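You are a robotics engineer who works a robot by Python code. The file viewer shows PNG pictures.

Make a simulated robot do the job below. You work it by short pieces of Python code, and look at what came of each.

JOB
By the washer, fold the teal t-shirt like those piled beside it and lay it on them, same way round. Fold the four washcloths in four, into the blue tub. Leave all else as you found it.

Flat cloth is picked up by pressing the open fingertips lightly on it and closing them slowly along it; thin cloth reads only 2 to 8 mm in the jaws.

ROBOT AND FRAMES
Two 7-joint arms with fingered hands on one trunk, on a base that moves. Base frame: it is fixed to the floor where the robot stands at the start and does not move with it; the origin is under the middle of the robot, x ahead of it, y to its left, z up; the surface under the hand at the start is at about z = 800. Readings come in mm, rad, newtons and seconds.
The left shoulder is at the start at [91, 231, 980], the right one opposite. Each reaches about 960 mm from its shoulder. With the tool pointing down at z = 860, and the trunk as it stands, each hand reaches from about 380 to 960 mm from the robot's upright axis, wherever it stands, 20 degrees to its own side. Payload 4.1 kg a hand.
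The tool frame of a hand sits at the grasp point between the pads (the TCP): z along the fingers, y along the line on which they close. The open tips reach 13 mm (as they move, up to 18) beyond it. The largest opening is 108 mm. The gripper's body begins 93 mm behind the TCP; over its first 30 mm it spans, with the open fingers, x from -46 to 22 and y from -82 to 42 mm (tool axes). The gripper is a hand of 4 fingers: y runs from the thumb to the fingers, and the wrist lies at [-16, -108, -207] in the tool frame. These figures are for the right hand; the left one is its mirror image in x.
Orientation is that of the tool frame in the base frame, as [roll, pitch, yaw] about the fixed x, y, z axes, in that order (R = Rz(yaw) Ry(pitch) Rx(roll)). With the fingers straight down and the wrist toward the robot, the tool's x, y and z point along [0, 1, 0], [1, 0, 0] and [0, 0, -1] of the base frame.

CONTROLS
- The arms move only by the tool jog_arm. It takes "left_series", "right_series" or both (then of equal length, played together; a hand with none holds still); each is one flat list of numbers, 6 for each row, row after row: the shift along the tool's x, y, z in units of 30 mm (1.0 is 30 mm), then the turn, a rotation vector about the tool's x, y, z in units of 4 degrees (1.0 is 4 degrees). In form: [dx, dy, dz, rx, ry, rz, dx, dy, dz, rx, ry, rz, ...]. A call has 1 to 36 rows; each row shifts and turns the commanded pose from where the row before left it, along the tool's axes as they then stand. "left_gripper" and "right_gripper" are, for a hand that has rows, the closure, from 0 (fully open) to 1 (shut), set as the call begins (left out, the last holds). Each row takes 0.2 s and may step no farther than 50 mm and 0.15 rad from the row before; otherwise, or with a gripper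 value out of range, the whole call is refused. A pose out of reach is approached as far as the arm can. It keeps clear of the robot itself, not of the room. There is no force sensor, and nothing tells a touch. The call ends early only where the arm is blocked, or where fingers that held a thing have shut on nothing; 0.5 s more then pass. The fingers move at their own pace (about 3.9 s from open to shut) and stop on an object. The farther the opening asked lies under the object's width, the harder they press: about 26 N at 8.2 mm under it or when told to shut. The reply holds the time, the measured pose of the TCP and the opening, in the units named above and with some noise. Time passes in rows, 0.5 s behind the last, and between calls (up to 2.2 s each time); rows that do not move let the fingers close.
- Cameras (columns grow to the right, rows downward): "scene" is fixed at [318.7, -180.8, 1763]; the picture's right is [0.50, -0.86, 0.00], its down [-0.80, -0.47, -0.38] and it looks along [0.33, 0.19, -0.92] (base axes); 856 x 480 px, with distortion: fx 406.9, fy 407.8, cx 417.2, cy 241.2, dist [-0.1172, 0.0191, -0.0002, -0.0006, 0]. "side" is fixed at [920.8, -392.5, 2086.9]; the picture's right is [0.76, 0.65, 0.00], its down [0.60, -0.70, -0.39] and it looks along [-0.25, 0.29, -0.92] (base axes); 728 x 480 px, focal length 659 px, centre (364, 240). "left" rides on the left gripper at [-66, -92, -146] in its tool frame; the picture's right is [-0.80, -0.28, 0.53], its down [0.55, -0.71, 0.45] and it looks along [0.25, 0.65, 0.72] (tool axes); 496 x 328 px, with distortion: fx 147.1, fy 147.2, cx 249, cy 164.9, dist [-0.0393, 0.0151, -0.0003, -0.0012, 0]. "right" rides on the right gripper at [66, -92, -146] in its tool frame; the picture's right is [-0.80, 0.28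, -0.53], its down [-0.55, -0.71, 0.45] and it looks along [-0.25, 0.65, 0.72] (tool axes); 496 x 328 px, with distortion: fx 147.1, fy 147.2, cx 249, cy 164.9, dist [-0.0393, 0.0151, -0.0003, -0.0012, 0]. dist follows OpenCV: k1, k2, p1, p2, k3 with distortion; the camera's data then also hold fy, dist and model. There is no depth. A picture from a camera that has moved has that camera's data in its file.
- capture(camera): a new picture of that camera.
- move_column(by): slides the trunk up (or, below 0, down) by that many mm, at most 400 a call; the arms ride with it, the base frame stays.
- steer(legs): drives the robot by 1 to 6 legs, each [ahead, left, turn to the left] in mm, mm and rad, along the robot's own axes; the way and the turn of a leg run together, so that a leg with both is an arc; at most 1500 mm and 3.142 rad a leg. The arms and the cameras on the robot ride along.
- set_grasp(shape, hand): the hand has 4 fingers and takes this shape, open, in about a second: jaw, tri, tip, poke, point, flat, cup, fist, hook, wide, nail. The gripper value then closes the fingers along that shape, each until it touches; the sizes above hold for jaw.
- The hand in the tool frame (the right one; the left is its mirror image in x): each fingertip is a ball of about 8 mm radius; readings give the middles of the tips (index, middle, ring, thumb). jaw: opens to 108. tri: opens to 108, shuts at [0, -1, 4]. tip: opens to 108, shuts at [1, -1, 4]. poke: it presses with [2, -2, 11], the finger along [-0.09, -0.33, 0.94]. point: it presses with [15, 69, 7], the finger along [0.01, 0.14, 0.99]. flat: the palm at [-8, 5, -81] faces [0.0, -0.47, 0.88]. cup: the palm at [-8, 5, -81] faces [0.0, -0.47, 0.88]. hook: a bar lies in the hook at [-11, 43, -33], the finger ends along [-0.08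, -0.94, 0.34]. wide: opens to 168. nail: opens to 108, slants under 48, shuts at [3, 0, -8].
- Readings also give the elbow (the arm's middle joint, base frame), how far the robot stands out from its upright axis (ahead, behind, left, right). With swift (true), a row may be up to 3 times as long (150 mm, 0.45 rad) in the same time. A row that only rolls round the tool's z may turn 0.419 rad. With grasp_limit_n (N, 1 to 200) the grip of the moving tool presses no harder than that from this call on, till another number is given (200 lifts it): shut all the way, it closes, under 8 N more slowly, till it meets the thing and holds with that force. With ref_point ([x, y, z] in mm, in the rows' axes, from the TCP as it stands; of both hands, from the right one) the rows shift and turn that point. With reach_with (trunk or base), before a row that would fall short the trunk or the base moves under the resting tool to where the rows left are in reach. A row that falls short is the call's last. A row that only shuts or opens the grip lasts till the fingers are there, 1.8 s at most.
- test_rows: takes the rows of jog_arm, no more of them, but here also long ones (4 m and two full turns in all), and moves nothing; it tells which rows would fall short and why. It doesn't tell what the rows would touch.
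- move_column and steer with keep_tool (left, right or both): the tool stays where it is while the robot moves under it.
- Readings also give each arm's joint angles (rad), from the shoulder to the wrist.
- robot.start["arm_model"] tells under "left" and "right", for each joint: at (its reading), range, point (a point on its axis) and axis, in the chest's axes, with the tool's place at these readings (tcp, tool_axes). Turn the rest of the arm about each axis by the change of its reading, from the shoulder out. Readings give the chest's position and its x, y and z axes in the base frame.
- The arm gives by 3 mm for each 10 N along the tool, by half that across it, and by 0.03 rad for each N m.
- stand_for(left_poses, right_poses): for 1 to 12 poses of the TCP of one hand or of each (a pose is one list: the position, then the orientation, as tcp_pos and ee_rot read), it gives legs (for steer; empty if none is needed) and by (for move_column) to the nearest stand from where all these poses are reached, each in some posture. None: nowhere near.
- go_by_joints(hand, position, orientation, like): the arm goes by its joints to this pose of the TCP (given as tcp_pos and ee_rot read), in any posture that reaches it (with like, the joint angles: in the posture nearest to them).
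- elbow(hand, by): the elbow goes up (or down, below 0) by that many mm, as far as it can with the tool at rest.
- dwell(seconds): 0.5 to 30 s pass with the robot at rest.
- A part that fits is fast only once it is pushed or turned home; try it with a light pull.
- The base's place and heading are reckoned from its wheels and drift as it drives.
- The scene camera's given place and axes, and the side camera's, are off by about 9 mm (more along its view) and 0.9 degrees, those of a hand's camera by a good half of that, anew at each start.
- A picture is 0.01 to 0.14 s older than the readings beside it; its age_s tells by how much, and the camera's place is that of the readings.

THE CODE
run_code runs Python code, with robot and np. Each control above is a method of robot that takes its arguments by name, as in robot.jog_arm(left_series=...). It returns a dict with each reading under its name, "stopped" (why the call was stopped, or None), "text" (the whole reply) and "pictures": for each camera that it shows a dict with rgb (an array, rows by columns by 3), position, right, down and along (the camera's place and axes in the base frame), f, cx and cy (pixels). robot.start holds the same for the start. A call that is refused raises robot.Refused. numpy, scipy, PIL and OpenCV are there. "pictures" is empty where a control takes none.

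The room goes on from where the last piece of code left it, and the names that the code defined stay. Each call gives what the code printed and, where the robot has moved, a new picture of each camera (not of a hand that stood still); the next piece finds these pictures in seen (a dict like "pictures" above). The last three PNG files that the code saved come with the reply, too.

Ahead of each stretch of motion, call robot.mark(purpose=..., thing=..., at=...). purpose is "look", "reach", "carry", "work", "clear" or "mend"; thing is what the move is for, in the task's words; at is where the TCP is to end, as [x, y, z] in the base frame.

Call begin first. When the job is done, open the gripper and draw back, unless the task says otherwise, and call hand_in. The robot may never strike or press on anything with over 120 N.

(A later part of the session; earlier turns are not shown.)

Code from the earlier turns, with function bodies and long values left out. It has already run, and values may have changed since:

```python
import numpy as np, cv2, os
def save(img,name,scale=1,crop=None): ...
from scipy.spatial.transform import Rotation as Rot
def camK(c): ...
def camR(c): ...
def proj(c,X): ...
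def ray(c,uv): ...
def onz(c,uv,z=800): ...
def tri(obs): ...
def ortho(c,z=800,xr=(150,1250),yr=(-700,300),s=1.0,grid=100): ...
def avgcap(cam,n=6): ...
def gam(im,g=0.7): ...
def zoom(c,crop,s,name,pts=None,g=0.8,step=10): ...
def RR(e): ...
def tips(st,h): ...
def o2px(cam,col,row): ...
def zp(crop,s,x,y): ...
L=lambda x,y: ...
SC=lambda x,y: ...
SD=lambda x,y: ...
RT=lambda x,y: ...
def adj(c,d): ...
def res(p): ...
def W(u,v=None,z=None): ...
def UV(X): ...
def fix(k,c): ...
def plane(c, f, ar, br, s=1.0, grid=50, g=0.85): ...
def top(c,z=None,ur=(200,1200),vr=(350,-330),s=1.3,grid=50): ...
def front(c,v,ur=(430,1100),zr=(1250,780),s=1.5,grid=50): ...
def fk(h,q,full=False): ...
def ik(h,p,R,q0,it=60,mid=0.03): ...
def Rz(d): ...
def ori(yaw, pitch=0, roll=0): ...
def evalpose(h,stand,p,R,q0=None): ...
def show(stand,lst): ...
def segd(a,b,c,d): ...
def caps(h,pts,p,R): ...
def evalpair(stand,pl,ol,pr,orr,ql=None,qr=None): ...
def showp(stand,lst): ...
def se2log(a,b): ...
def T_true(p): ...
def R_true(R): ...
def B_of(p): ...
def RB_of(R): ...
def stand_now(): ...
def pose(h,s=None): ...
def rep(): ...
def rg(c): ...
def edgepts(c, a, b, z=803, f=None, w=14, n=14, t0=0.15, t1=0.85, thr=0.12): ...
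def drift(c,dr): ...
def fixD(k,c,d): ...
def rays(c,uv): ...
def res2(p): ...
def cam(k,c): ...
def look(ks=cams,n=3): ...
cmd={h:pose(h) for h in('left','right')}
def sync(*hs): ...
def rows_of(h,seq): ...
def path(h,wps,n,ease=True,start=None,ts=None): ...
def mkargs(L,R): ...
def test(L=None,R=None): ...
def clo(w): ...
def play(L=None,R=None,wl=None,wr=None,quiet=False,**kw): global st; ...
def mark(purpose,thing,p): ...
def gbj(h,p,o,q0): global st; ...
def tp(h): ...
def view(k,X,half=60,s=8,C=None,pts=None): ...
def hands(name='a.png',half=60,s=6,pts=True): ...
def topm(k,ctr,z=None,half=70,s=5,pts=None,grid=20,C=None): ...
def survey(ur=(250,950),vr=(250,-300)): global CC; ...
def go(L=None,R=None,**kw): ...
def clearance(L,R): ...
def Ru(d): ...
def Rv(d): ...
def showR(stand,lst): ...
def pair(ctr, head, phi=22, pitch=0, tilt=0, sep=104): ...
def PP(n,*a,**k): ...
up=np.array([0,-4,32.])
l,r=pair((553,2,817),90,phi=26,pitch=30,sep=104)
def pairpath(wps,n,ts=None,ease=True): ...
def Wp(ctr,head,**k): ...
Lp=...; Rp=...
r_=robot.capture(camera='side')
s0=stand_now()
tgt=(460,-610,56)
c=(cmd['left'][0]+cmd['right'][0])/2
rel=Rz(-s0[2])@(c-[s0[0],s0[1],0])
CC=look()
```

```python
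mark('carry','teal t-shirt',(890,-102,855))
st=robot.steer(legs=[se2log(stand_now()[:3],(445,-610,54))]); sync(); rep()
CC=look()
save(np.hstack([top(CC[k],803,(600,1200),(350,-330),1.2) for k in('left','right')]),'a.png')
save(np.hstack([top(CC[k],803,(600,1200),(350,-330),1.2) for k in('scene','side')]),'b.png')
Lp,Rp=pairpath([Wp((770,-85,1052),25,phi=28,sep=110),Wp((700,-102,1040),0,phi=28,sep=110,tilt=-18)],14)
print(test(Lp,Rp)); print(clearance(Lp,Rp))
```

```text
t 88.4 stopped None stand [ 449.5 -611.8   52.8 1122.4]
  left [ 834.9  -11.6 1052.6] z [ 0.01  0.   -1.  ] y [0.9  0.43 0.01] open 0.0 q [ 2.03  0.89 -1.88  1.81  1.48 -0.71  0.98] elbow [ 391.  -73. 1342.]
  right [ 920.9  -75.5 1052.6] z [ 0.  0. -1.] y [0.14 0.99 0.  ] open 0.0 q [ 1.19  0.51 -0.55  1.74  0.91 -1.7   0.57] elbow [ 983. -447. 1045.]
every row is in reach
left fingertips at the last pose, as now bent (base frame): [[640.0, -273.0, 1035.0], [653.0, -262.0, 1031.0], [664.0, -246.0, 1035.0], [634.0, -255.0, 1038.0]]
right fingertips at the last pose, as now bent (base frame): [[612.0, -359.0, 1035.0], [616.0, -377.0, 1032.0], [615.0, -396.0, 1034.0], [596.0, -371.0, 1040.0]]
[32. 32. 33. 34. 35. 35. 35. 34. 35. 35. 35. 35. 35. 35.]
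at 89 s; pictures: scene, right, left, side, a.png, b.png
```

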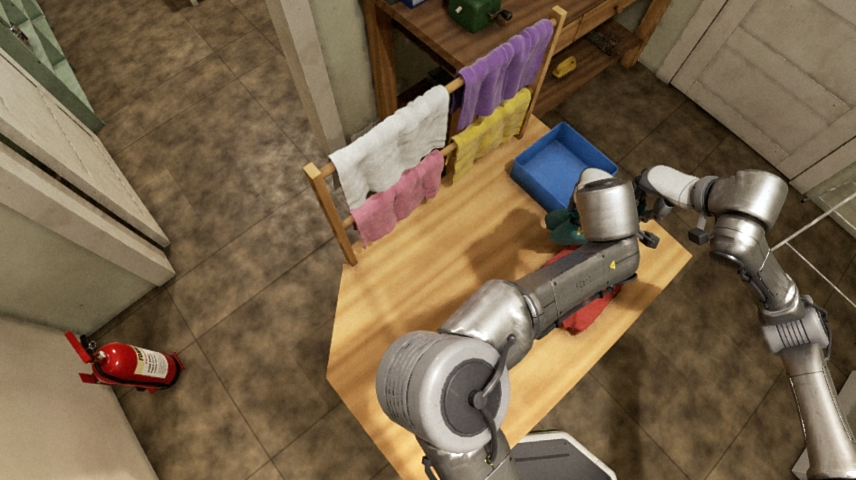

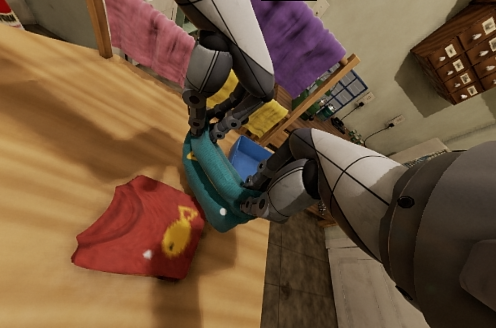

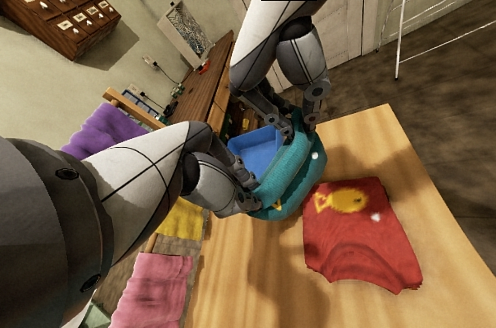

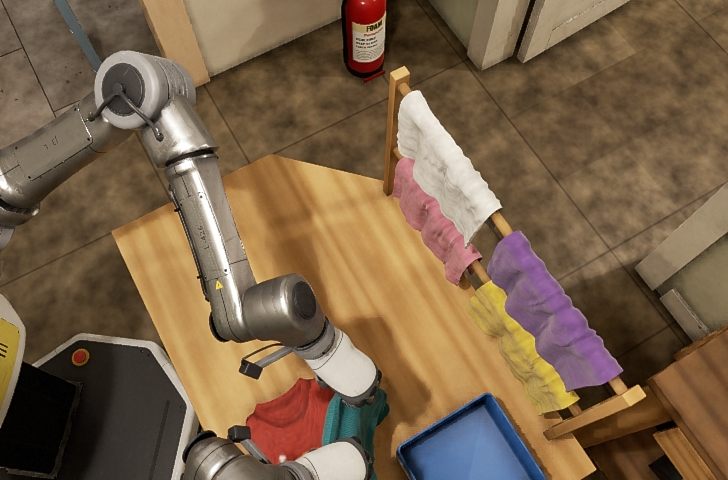

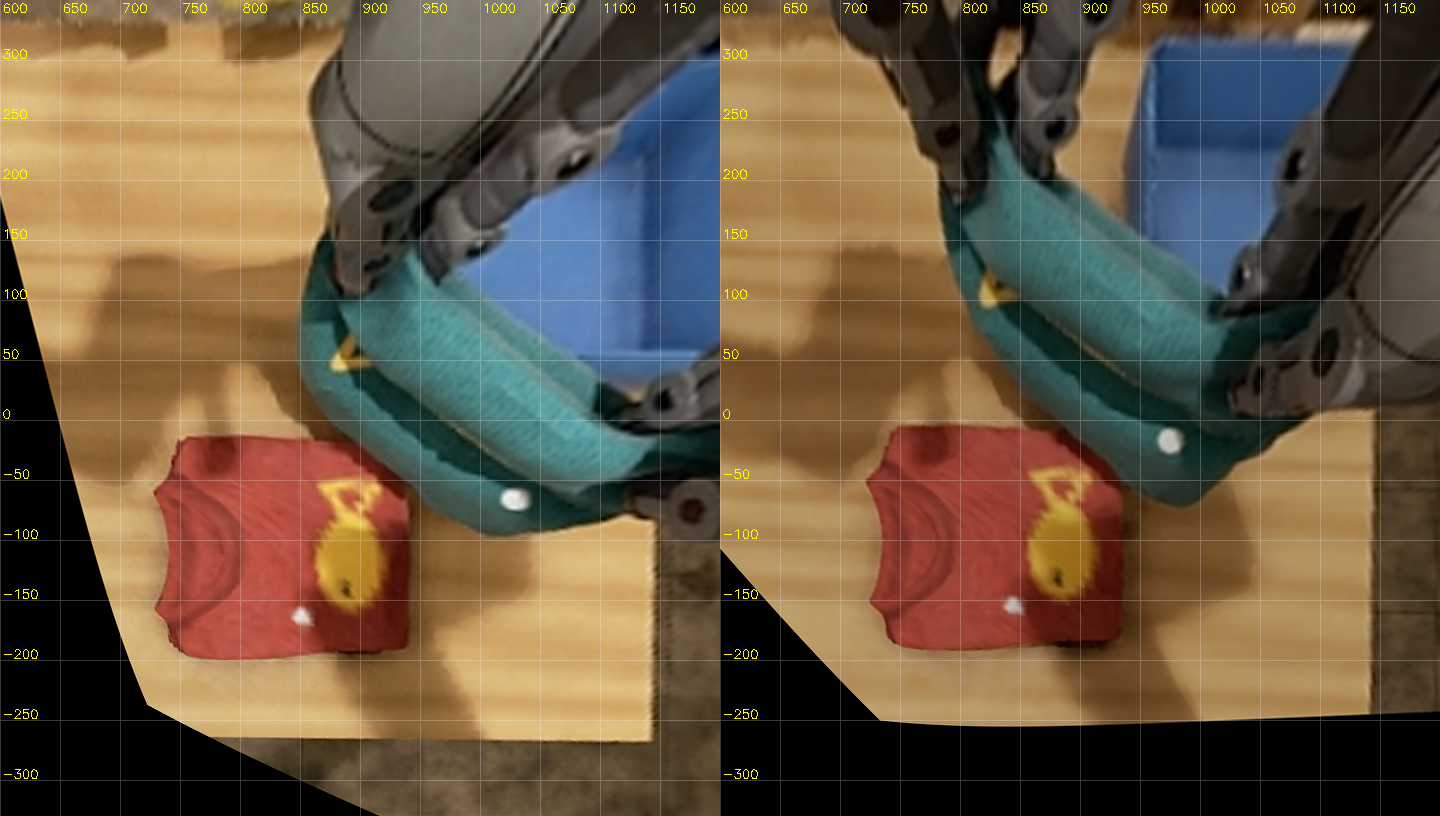

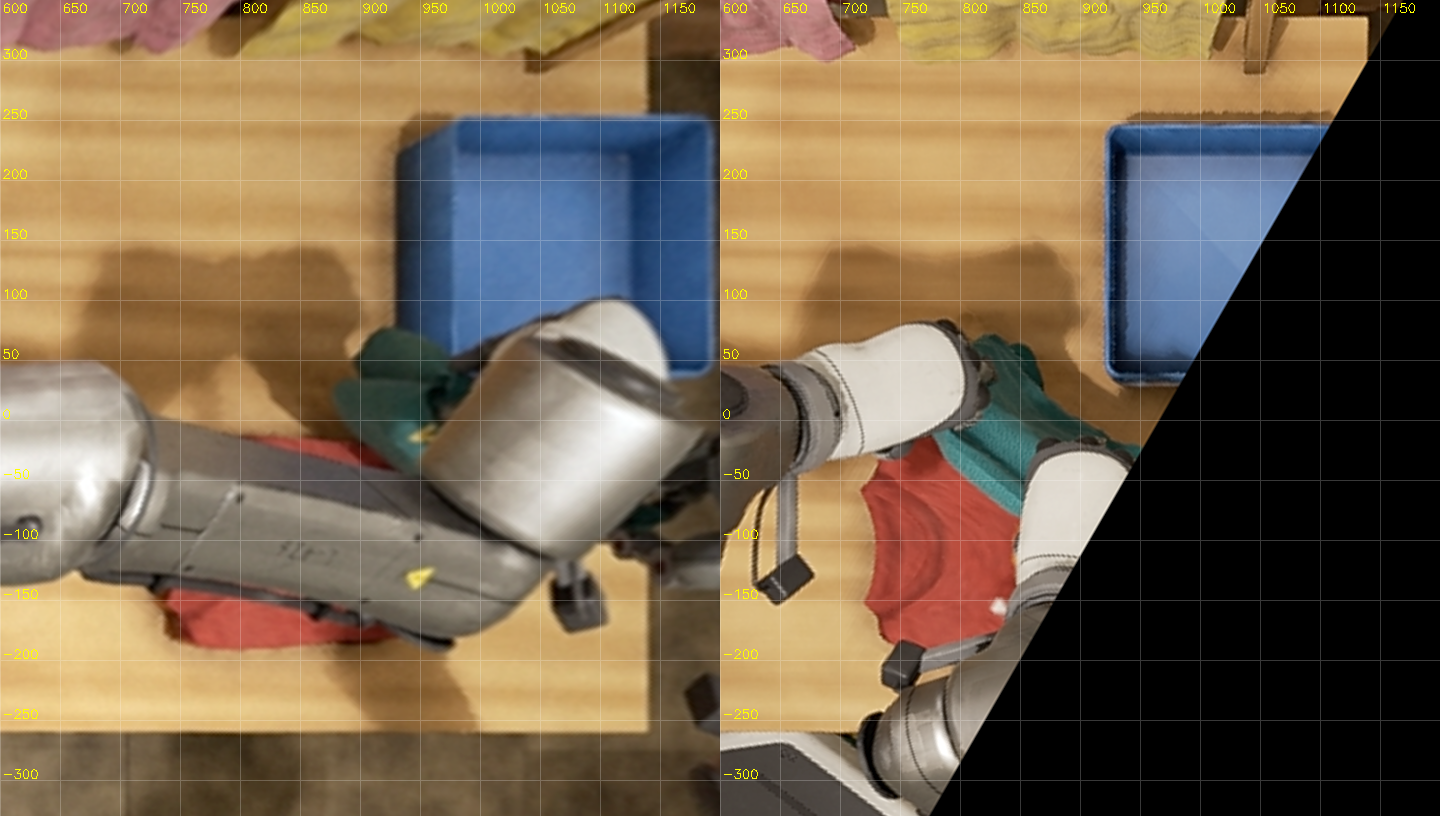

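```python
Lp,Rp=pairpath([Wp((800,-85,1052),25,phi=28,sep=110,tilt=-10),Wp((745,-102,1035),0,phi=28,sep=110,tilt=-28)],14)
print(clearance(Lp,Rp))
if go(Lp,Rp):
    rep(); CC=look()
    save(np.hstack([view(h,pose(h)[0]+[0,0,-80],120,3) for h in('left','right')]),'a.png')
    save(np.hstack([view(k,(760,-102,900),90,4) for k in('scene','side')]),'b.png')
```

```text
[32. 32. 33. 34. 35. 35. 35. 34. 34. 35. 35. 35. 35. 35.]
  left at [ 745.9  -48.6 1036.6] off [ 0.9 -1.6  1.6] rot [-0.3 -0.1 -0. ] open 0.0 tips [[-8.0, 5.0, 5.0], [9.0, 6.0, 6.0], [28.0, 0.0, 0.0], [-1.0, -14.0, 5.0]]
  right at [ 746.3 -156.  1035.8] off [1.3 1.  0.8] rot [ 0.1 -0.4 -0.2] open 0.0 tips [[8.0, 6.0, 6.0], [-10.0, 6.0, 6.0], [-28.0, 1.0, 1.0], [-0.0, -14.0, 4.0]]
t 92.4 stopped None stand [ 449.4 -611.8   52.8 1119.4]
  left [ 745.9  -48.6 1036.6] z [-0.47 -0.   -0.88] y [ 0.78 -0.47 -0.41] open 0.0 q [ 1.86  0.8  -1.54  1.45  2.26 -1.4  -0.38] elbow [ 427.  -57. 1289.]
  right [ 746.3 -156.  1035.8] z [-0.46  0.   -0.89] y [ 0.78  0.47 -0.41] open 0.0 q [ 1.51  0.68 -1.    2.1   1.45 -1.73  2.2 ] elbow [1002. -453. 1170.]
at 94 s; pictures: scene, right, left, side, a.png, b.png
```

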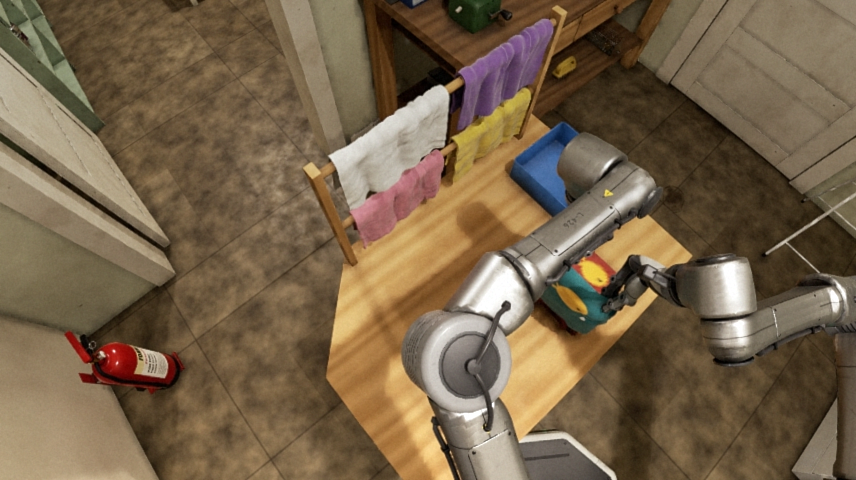

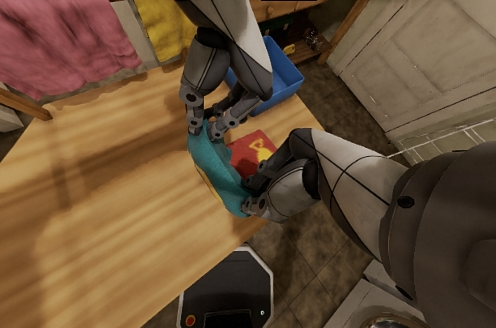

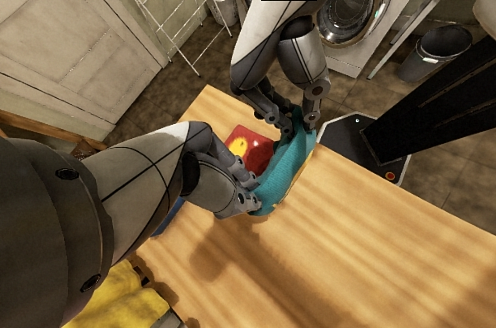

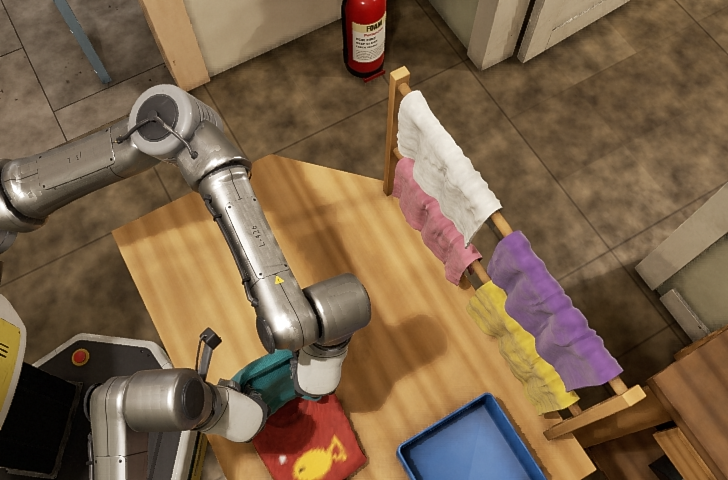

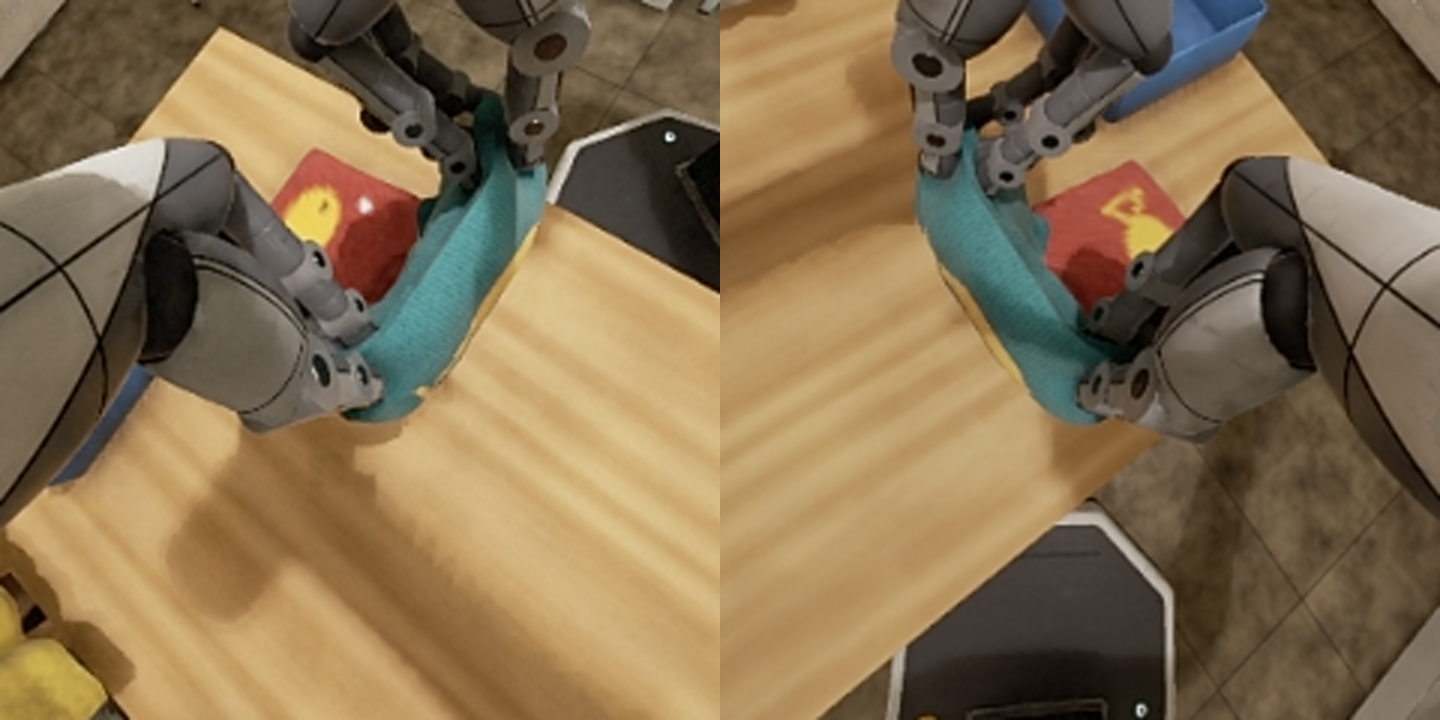

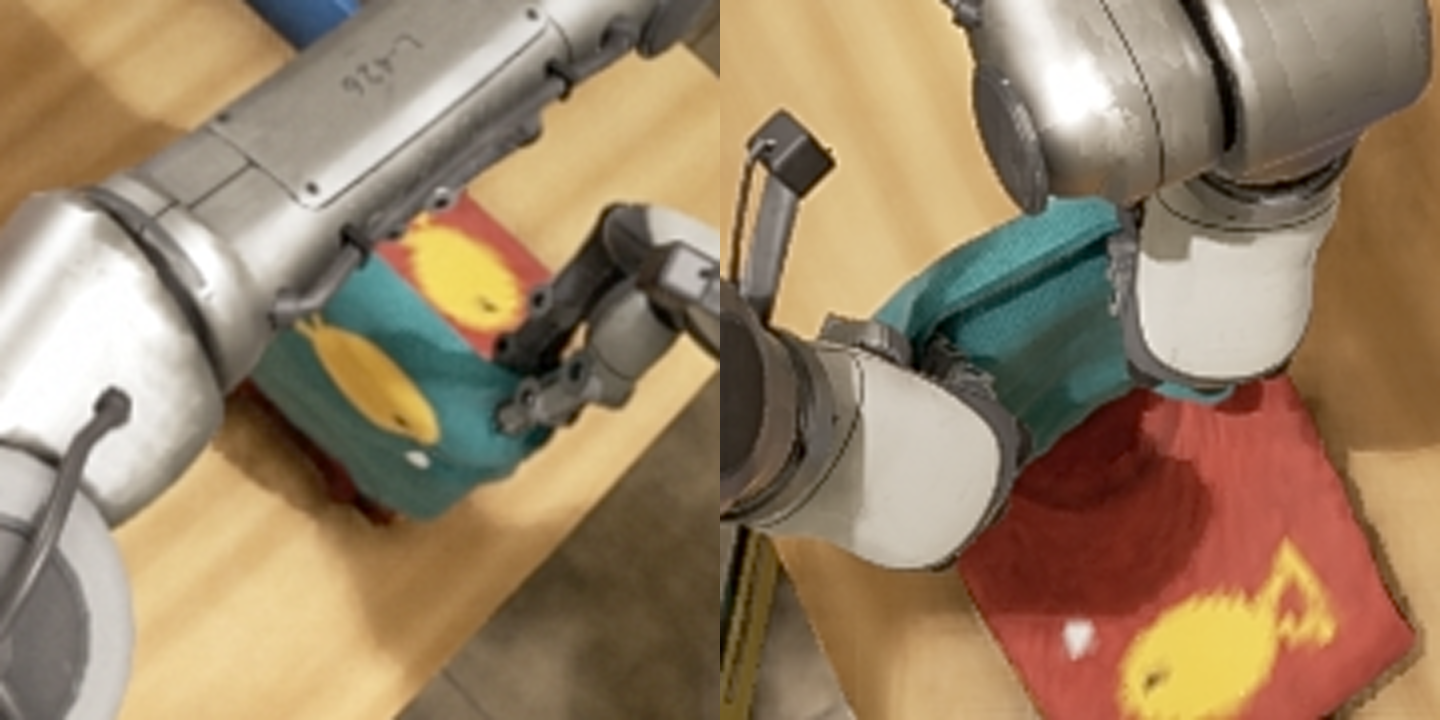

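```python
def vpx(k,X,half,s,x,y,C=None):
    c=(C or CC)[k]; uv=proj(c,W(np.array(X,float))); H,Wd=c['rgb'].shape[:2]
    x0=int(np.clip(uv[0]-half,0,Wd-2*half)); y0=int(np.clip(uv[1]-half,0,H-2*half)); return np.array([x0+x/s-.5,y0+y/s-.5])
def T3(*o):
    X,e=tri([(CC[k],uv) for k,uv in o]); return UV(X).round(0),np.round(e,1)
pl=pose('left')[0]+[0,0,-80]; pr=pose('right')[0]+[0,0,-80]
print('hem corner +v',T3(('side',vpx('side',(760,-102,900),90,4,1222-720,400)),('right',vpx('right',pr,120,3,1048-720,228))))
for z in(860,880,900):
    print(z,'hem mid',UV(onz(CC['side'],vpx('side',(760,-102,900),90,4,1095-720,405),z)).round(0),'hem corner -v',UV(onz(CC['left'],vpx('left',pl,120,3,420,205),z)).round(0),'collar end',UV(onz(CC['scene'],vpx('scene',(760,-102,900),90,4,310,440),z)).round(0),UV(onz(CC['scene'],vpx('scene',(760,-102,900),90,4,420,518),z)).round(0))
sync()
Lp,Rp=pairpath([Wp((722,-102,995),0,phi=28,sep=108,tilt=-30),Wp((775,-102,972),0,phi=28,sep=108,tilt=-30),Wp((835,-102,932),0,phi=28,sep=108,tilt=-30),Wp((872,-102,888),0,phi=28,sep=108,tilt=-30),Wp((884,-102,866),0,phi=28,sep=108,tilt=-30)],16)
print(test(Lp,Rp))
```

```text
hem corner +v (array([790., -53., 893.]), array([5.2, 5.2]))
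860 hem mid [755. -99. 860.] hem corner -v [ 795. -181.  860.] collar end [ 722. -114.  860.] [ 737. -185.  860.]
880 hem mid [758. -99. 880.] hem corner -v [ 790. -174.  880.] collar end [ 714. -112.  880.] [ 728. -182.  880.]
900 hem mid [762. -98. 900.] hem corner -v [ 786. -168.  900.] collar end [ 706. -111.  900.] [ 720. -179.  900.]
every row is in reach
left fingertips at the last pose, as now bent (base frame): [[814.0, -327.0, 859.0], [826.0, -316.0, 854.0], [837.0, -300.0, 857.0], [809.0, -309.0, 865.0]]
right fingertips at the last pose, as now bent (base frame): [[784.0, -414.0, 859.0], [787.0, -432.0, 854.0], [787.0, -450.0, 856.0], [769.0, -427.0, 866.0]]
at 94 s; pictures: scene, side
```

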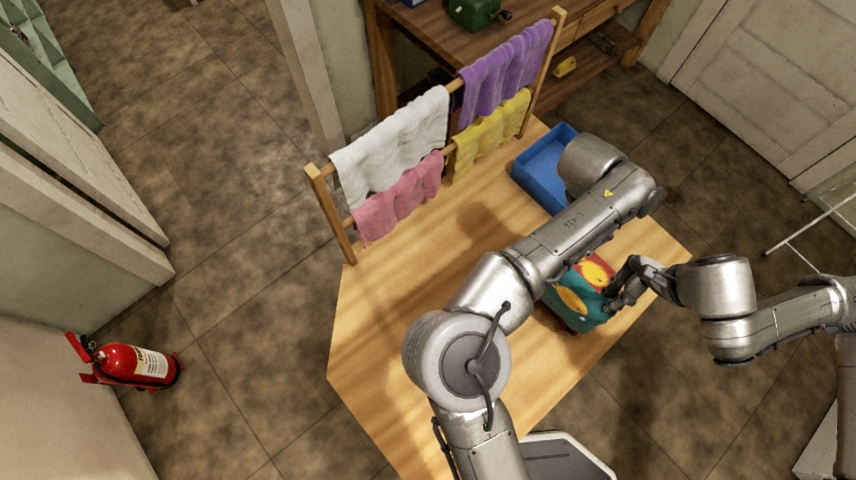

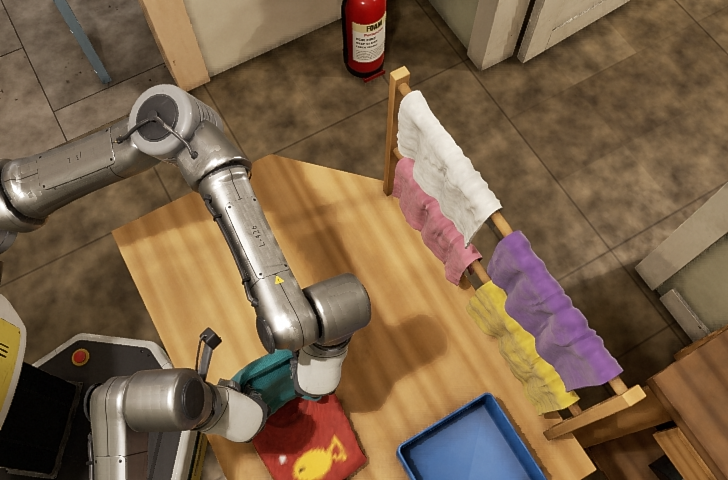

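```python
k=dict(phi=28,sep=108,tilt=-32)
Lp,Rp=pairpath([Wp((700,-102,1005),0,**k),Wp((698,-102,980),0,**k),Wp((740,-102,970),0,**k),Wp((795,-102,952),0,**k),Wp((842,-102,920),0,**k),Wp((866,-102,890),0,**k)],20)
def survey2(ur=(660,1000),vr=(60,-260),z=850,s=2.1,ctr=None):
    global CC
    CC=look(); save(np.hstack([top(CC[k],z,ur,vr,s,20) for k in('side','scene')]),'b.png')
    save(np.hstack([view(h,pose(h)[0] if ctr is None else ctr,120,3) for h in('left','right')]),'a.png')
go(Lp,Rp) and survey2(ctr=(820,-102,850))
```

```text
left at [867.8 -47.9 890.1] off [1.8 0.1 0.1] rot [-0.  -0.1 -0.1] open 0.0 tips [[-8.0, 5.0, 5.0], [9.0, 6.0, 6.0], [28.0, 0.0, 0.0], [-1.0, -14.0, 5.0]]
  right at [ 864.8 -156.5  889. ] off [-1.2 -0.5 -1. ] rot [ 0.1  0.3 -0.1] open 0.0 tips [[10.0, 6.0, 5.0], [-10.0, 6.0, 6.0], [-28.0, 1.0, 1.0], [-0.0, -14.0, 4.0]]
at 102 s; pictures: scene, right, left, side, b.png, a.png
```

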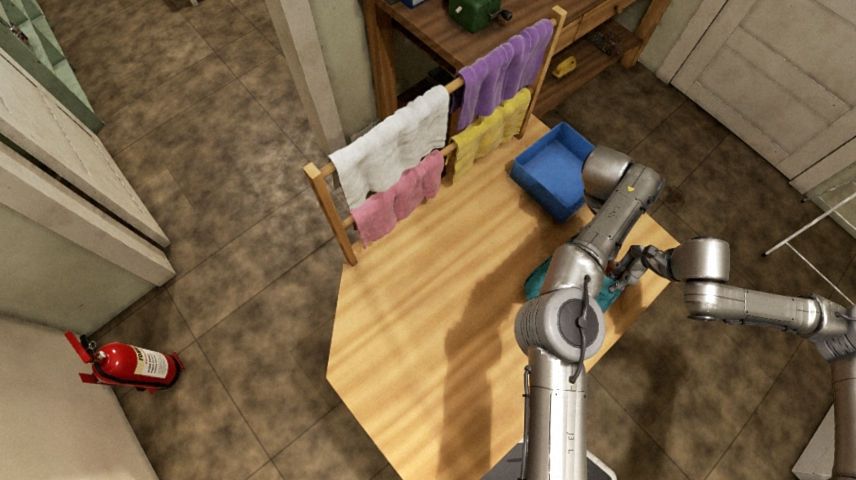

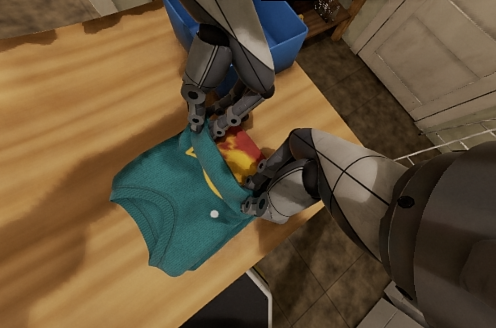

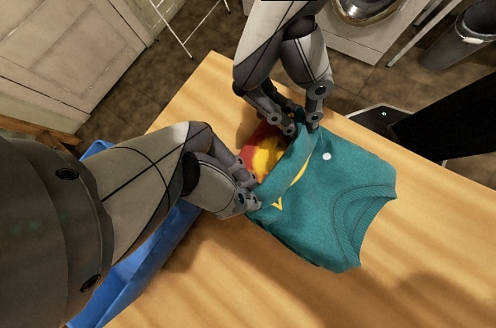

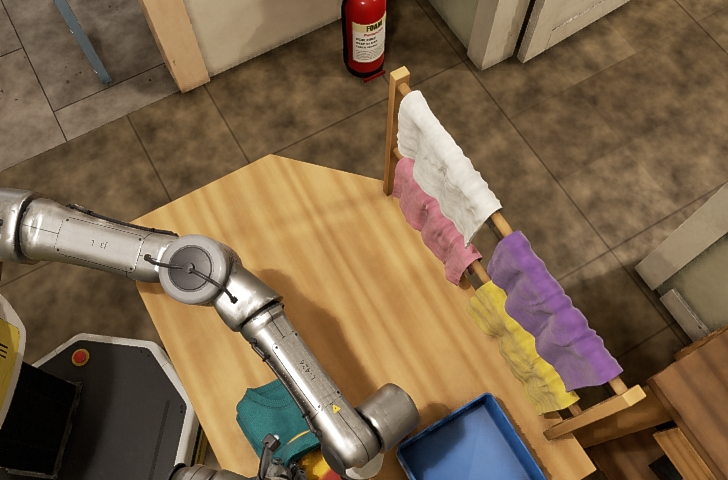

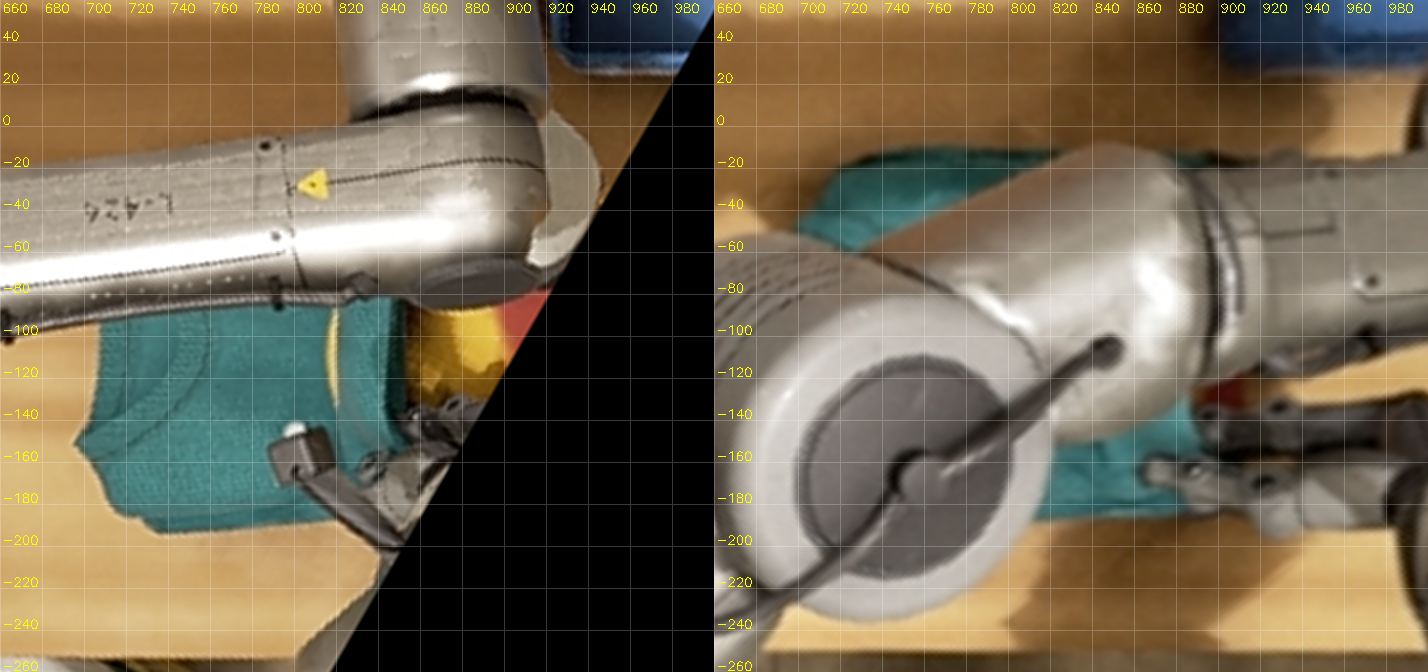

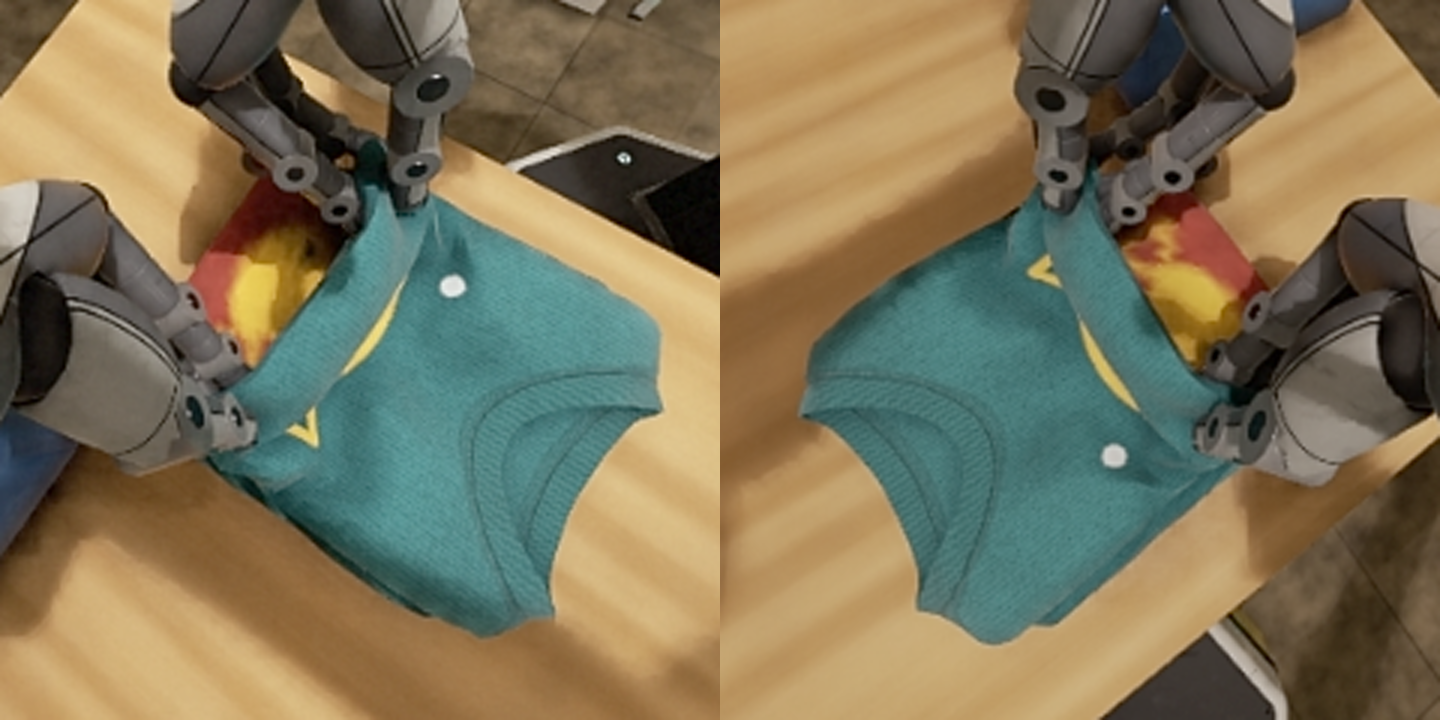

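```python
k=dict(phi=28,sep=110,tilt=-35)
Lp,Rp=pairpath([Wp((884,-102,877),0,**k),Wp((893,-102,862),0,**k)],5)
if go(Lp,Rp):
    mark('clear','teal t-shirt',(950,-102,930))
    Lp,Rp=pairpath([Wp((906,-102,863),0,phi=28,sep=118,tilt=-26),Wp((935,-102,866),0,phi=26,sep=128,tilt=-10),Wp((955,-102,872),0,phi=26,sep=130,tilt=-5),Wp((945,-102,940),0,phi=28,sep=140,tilt=0)],14,ts=[0,.35,.62,.78,1],ease=False)
    go(Lp,Rp,wl=44,wr=44) and survey2(ctr=(820,-102,850))
    save(np.hstack([top(CC[k],855,(660,1000),(60,-260),2.1,20) for k in('left','right')]),'c.png')
```

```text
NOT RUN: left hand would fall short: row 2, 3, 4 (row 2: the arm is stretched; short by 3.0 mm and 0.0 rad; no clear posture reaches the last pose from here; it does with the base 100.0 mm ahead and 0.0 to the left; it does with the tool turned by [0.279, -0.349, -0.262] rad about the base axes; with reach_with the robot looks for a place from which the rows are in reach)
left fingertips at the last pose, as now bent (base frame): [[823.0, -329.0, 855.0], [834.0, -317.0, 849.0], [846.0, -302.0, 852.0], [818.0, -311.0, 862.0]]
right fingertips at the last pose, as now bent (base frame): [[792.0, -417.0, 855.0], [795.0, -435.0, 849.0], [794.0, -454.0, 850.0], [778.0, -431.0, 863.0]]
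at 102 s; pictures: scene, side
```

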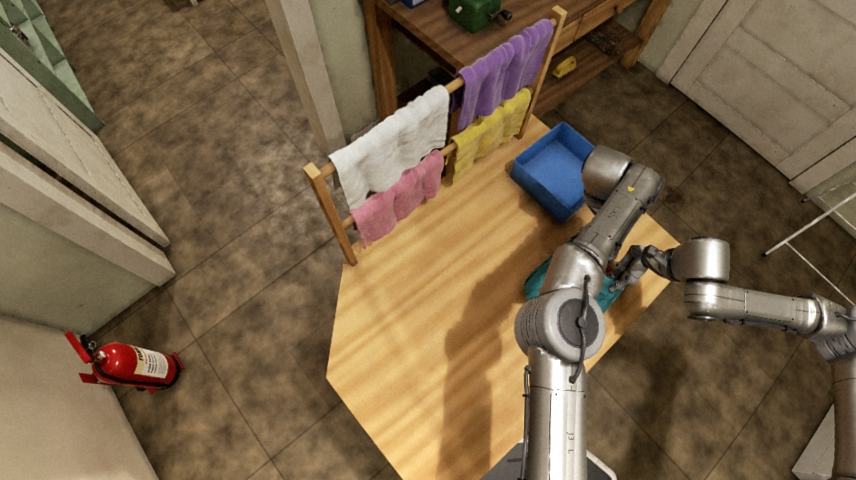

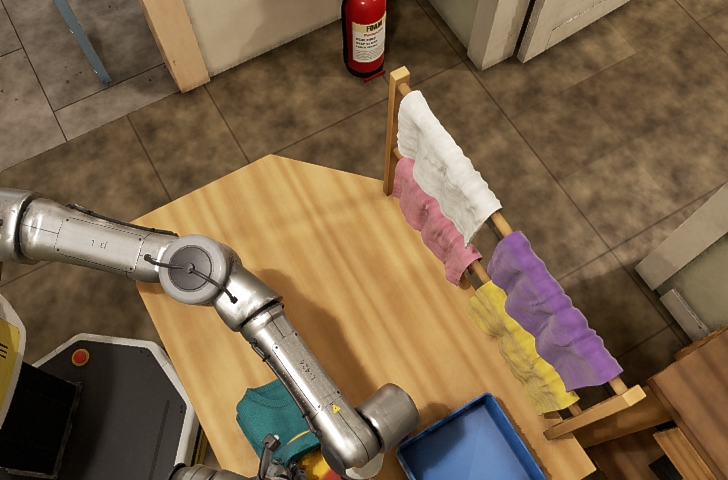

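```python
Lp,Rp=pairpath([Wp((884,-102,877),0,phi=28,sep=110,tilt=-28),Wp((894,-102,863),0,phi=28,sep=110,tilt=-25)],5)
if go(Lp,Rp):
    mark('clear','teal t-shirt',(950,-102,930))
    Lp,Rp=pairpath([Wp((907,-102,864),0,phi=28,sep=118,tilt=-18),Wp((935,-102,866),0,phi=26,sep=128,tilt=-6),Wp((955,-102,872),0,phi=26,sep=130,tilt=0),Wp((945,-102,940),0,phi=28,sep=140,tilt=0)],14,ts=[0,.35,.62,.78,1],ease=False)
    go(Lp,Rp,wl=44,wr=44) and survey2(ctr=(820,-102,850))
    save(np.hstack([top(CC[k],855,(660,1000),(60,-260),2.1,20) for k in('left','right')]),'c.png')
```

```text
left at [896.1 -46.9 862.5] off [ 2.1  0.1 -0.5] rot [-0.1  0.  -0.2] open 0.0 tips [[-8.0, 7.0, 5.0], [9.0, 6.0, 6.0], [28.0, 0.0, 0.0], [-1.0, -14.0, 5.0]]
  right at [ 892.6 -157.   862.6] off [-1.4  0.  -0.4] rot [ 0.1  0.6 -0.1] open 0.0 tips [[10.0, 6.0, 5.0], [-10.0, 6.0, 6.0], [-28.0, 1.0, 1.0], [-0.0, -14.0, 4.0]]
  left at [945.2 -30.  937.7] off [ 0.2  2.  -2.3] rot [0.3 0.3 0.1] open 44.2 tips [[-8.0, 30.0, 5.0], [10.0, 29.0, 4.0], [27.0, 30.0, 0.0], [1.0, -29.0, 4.0]]
  right at [ 943.4 -171.1  935.9] off [-1.6  0.9 -4.1] rot [-0.1  0.5  0.3] open 44.2 tips [[9.0, 30.0, 4.0], [-9.0, 30.0, 4.0], [-27.0, 30.0, 0.0], [-2.0, -30.0, 2.0]]
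at 108 s; pictures: scene, right, left, side, b.png, a.png, c.png
```

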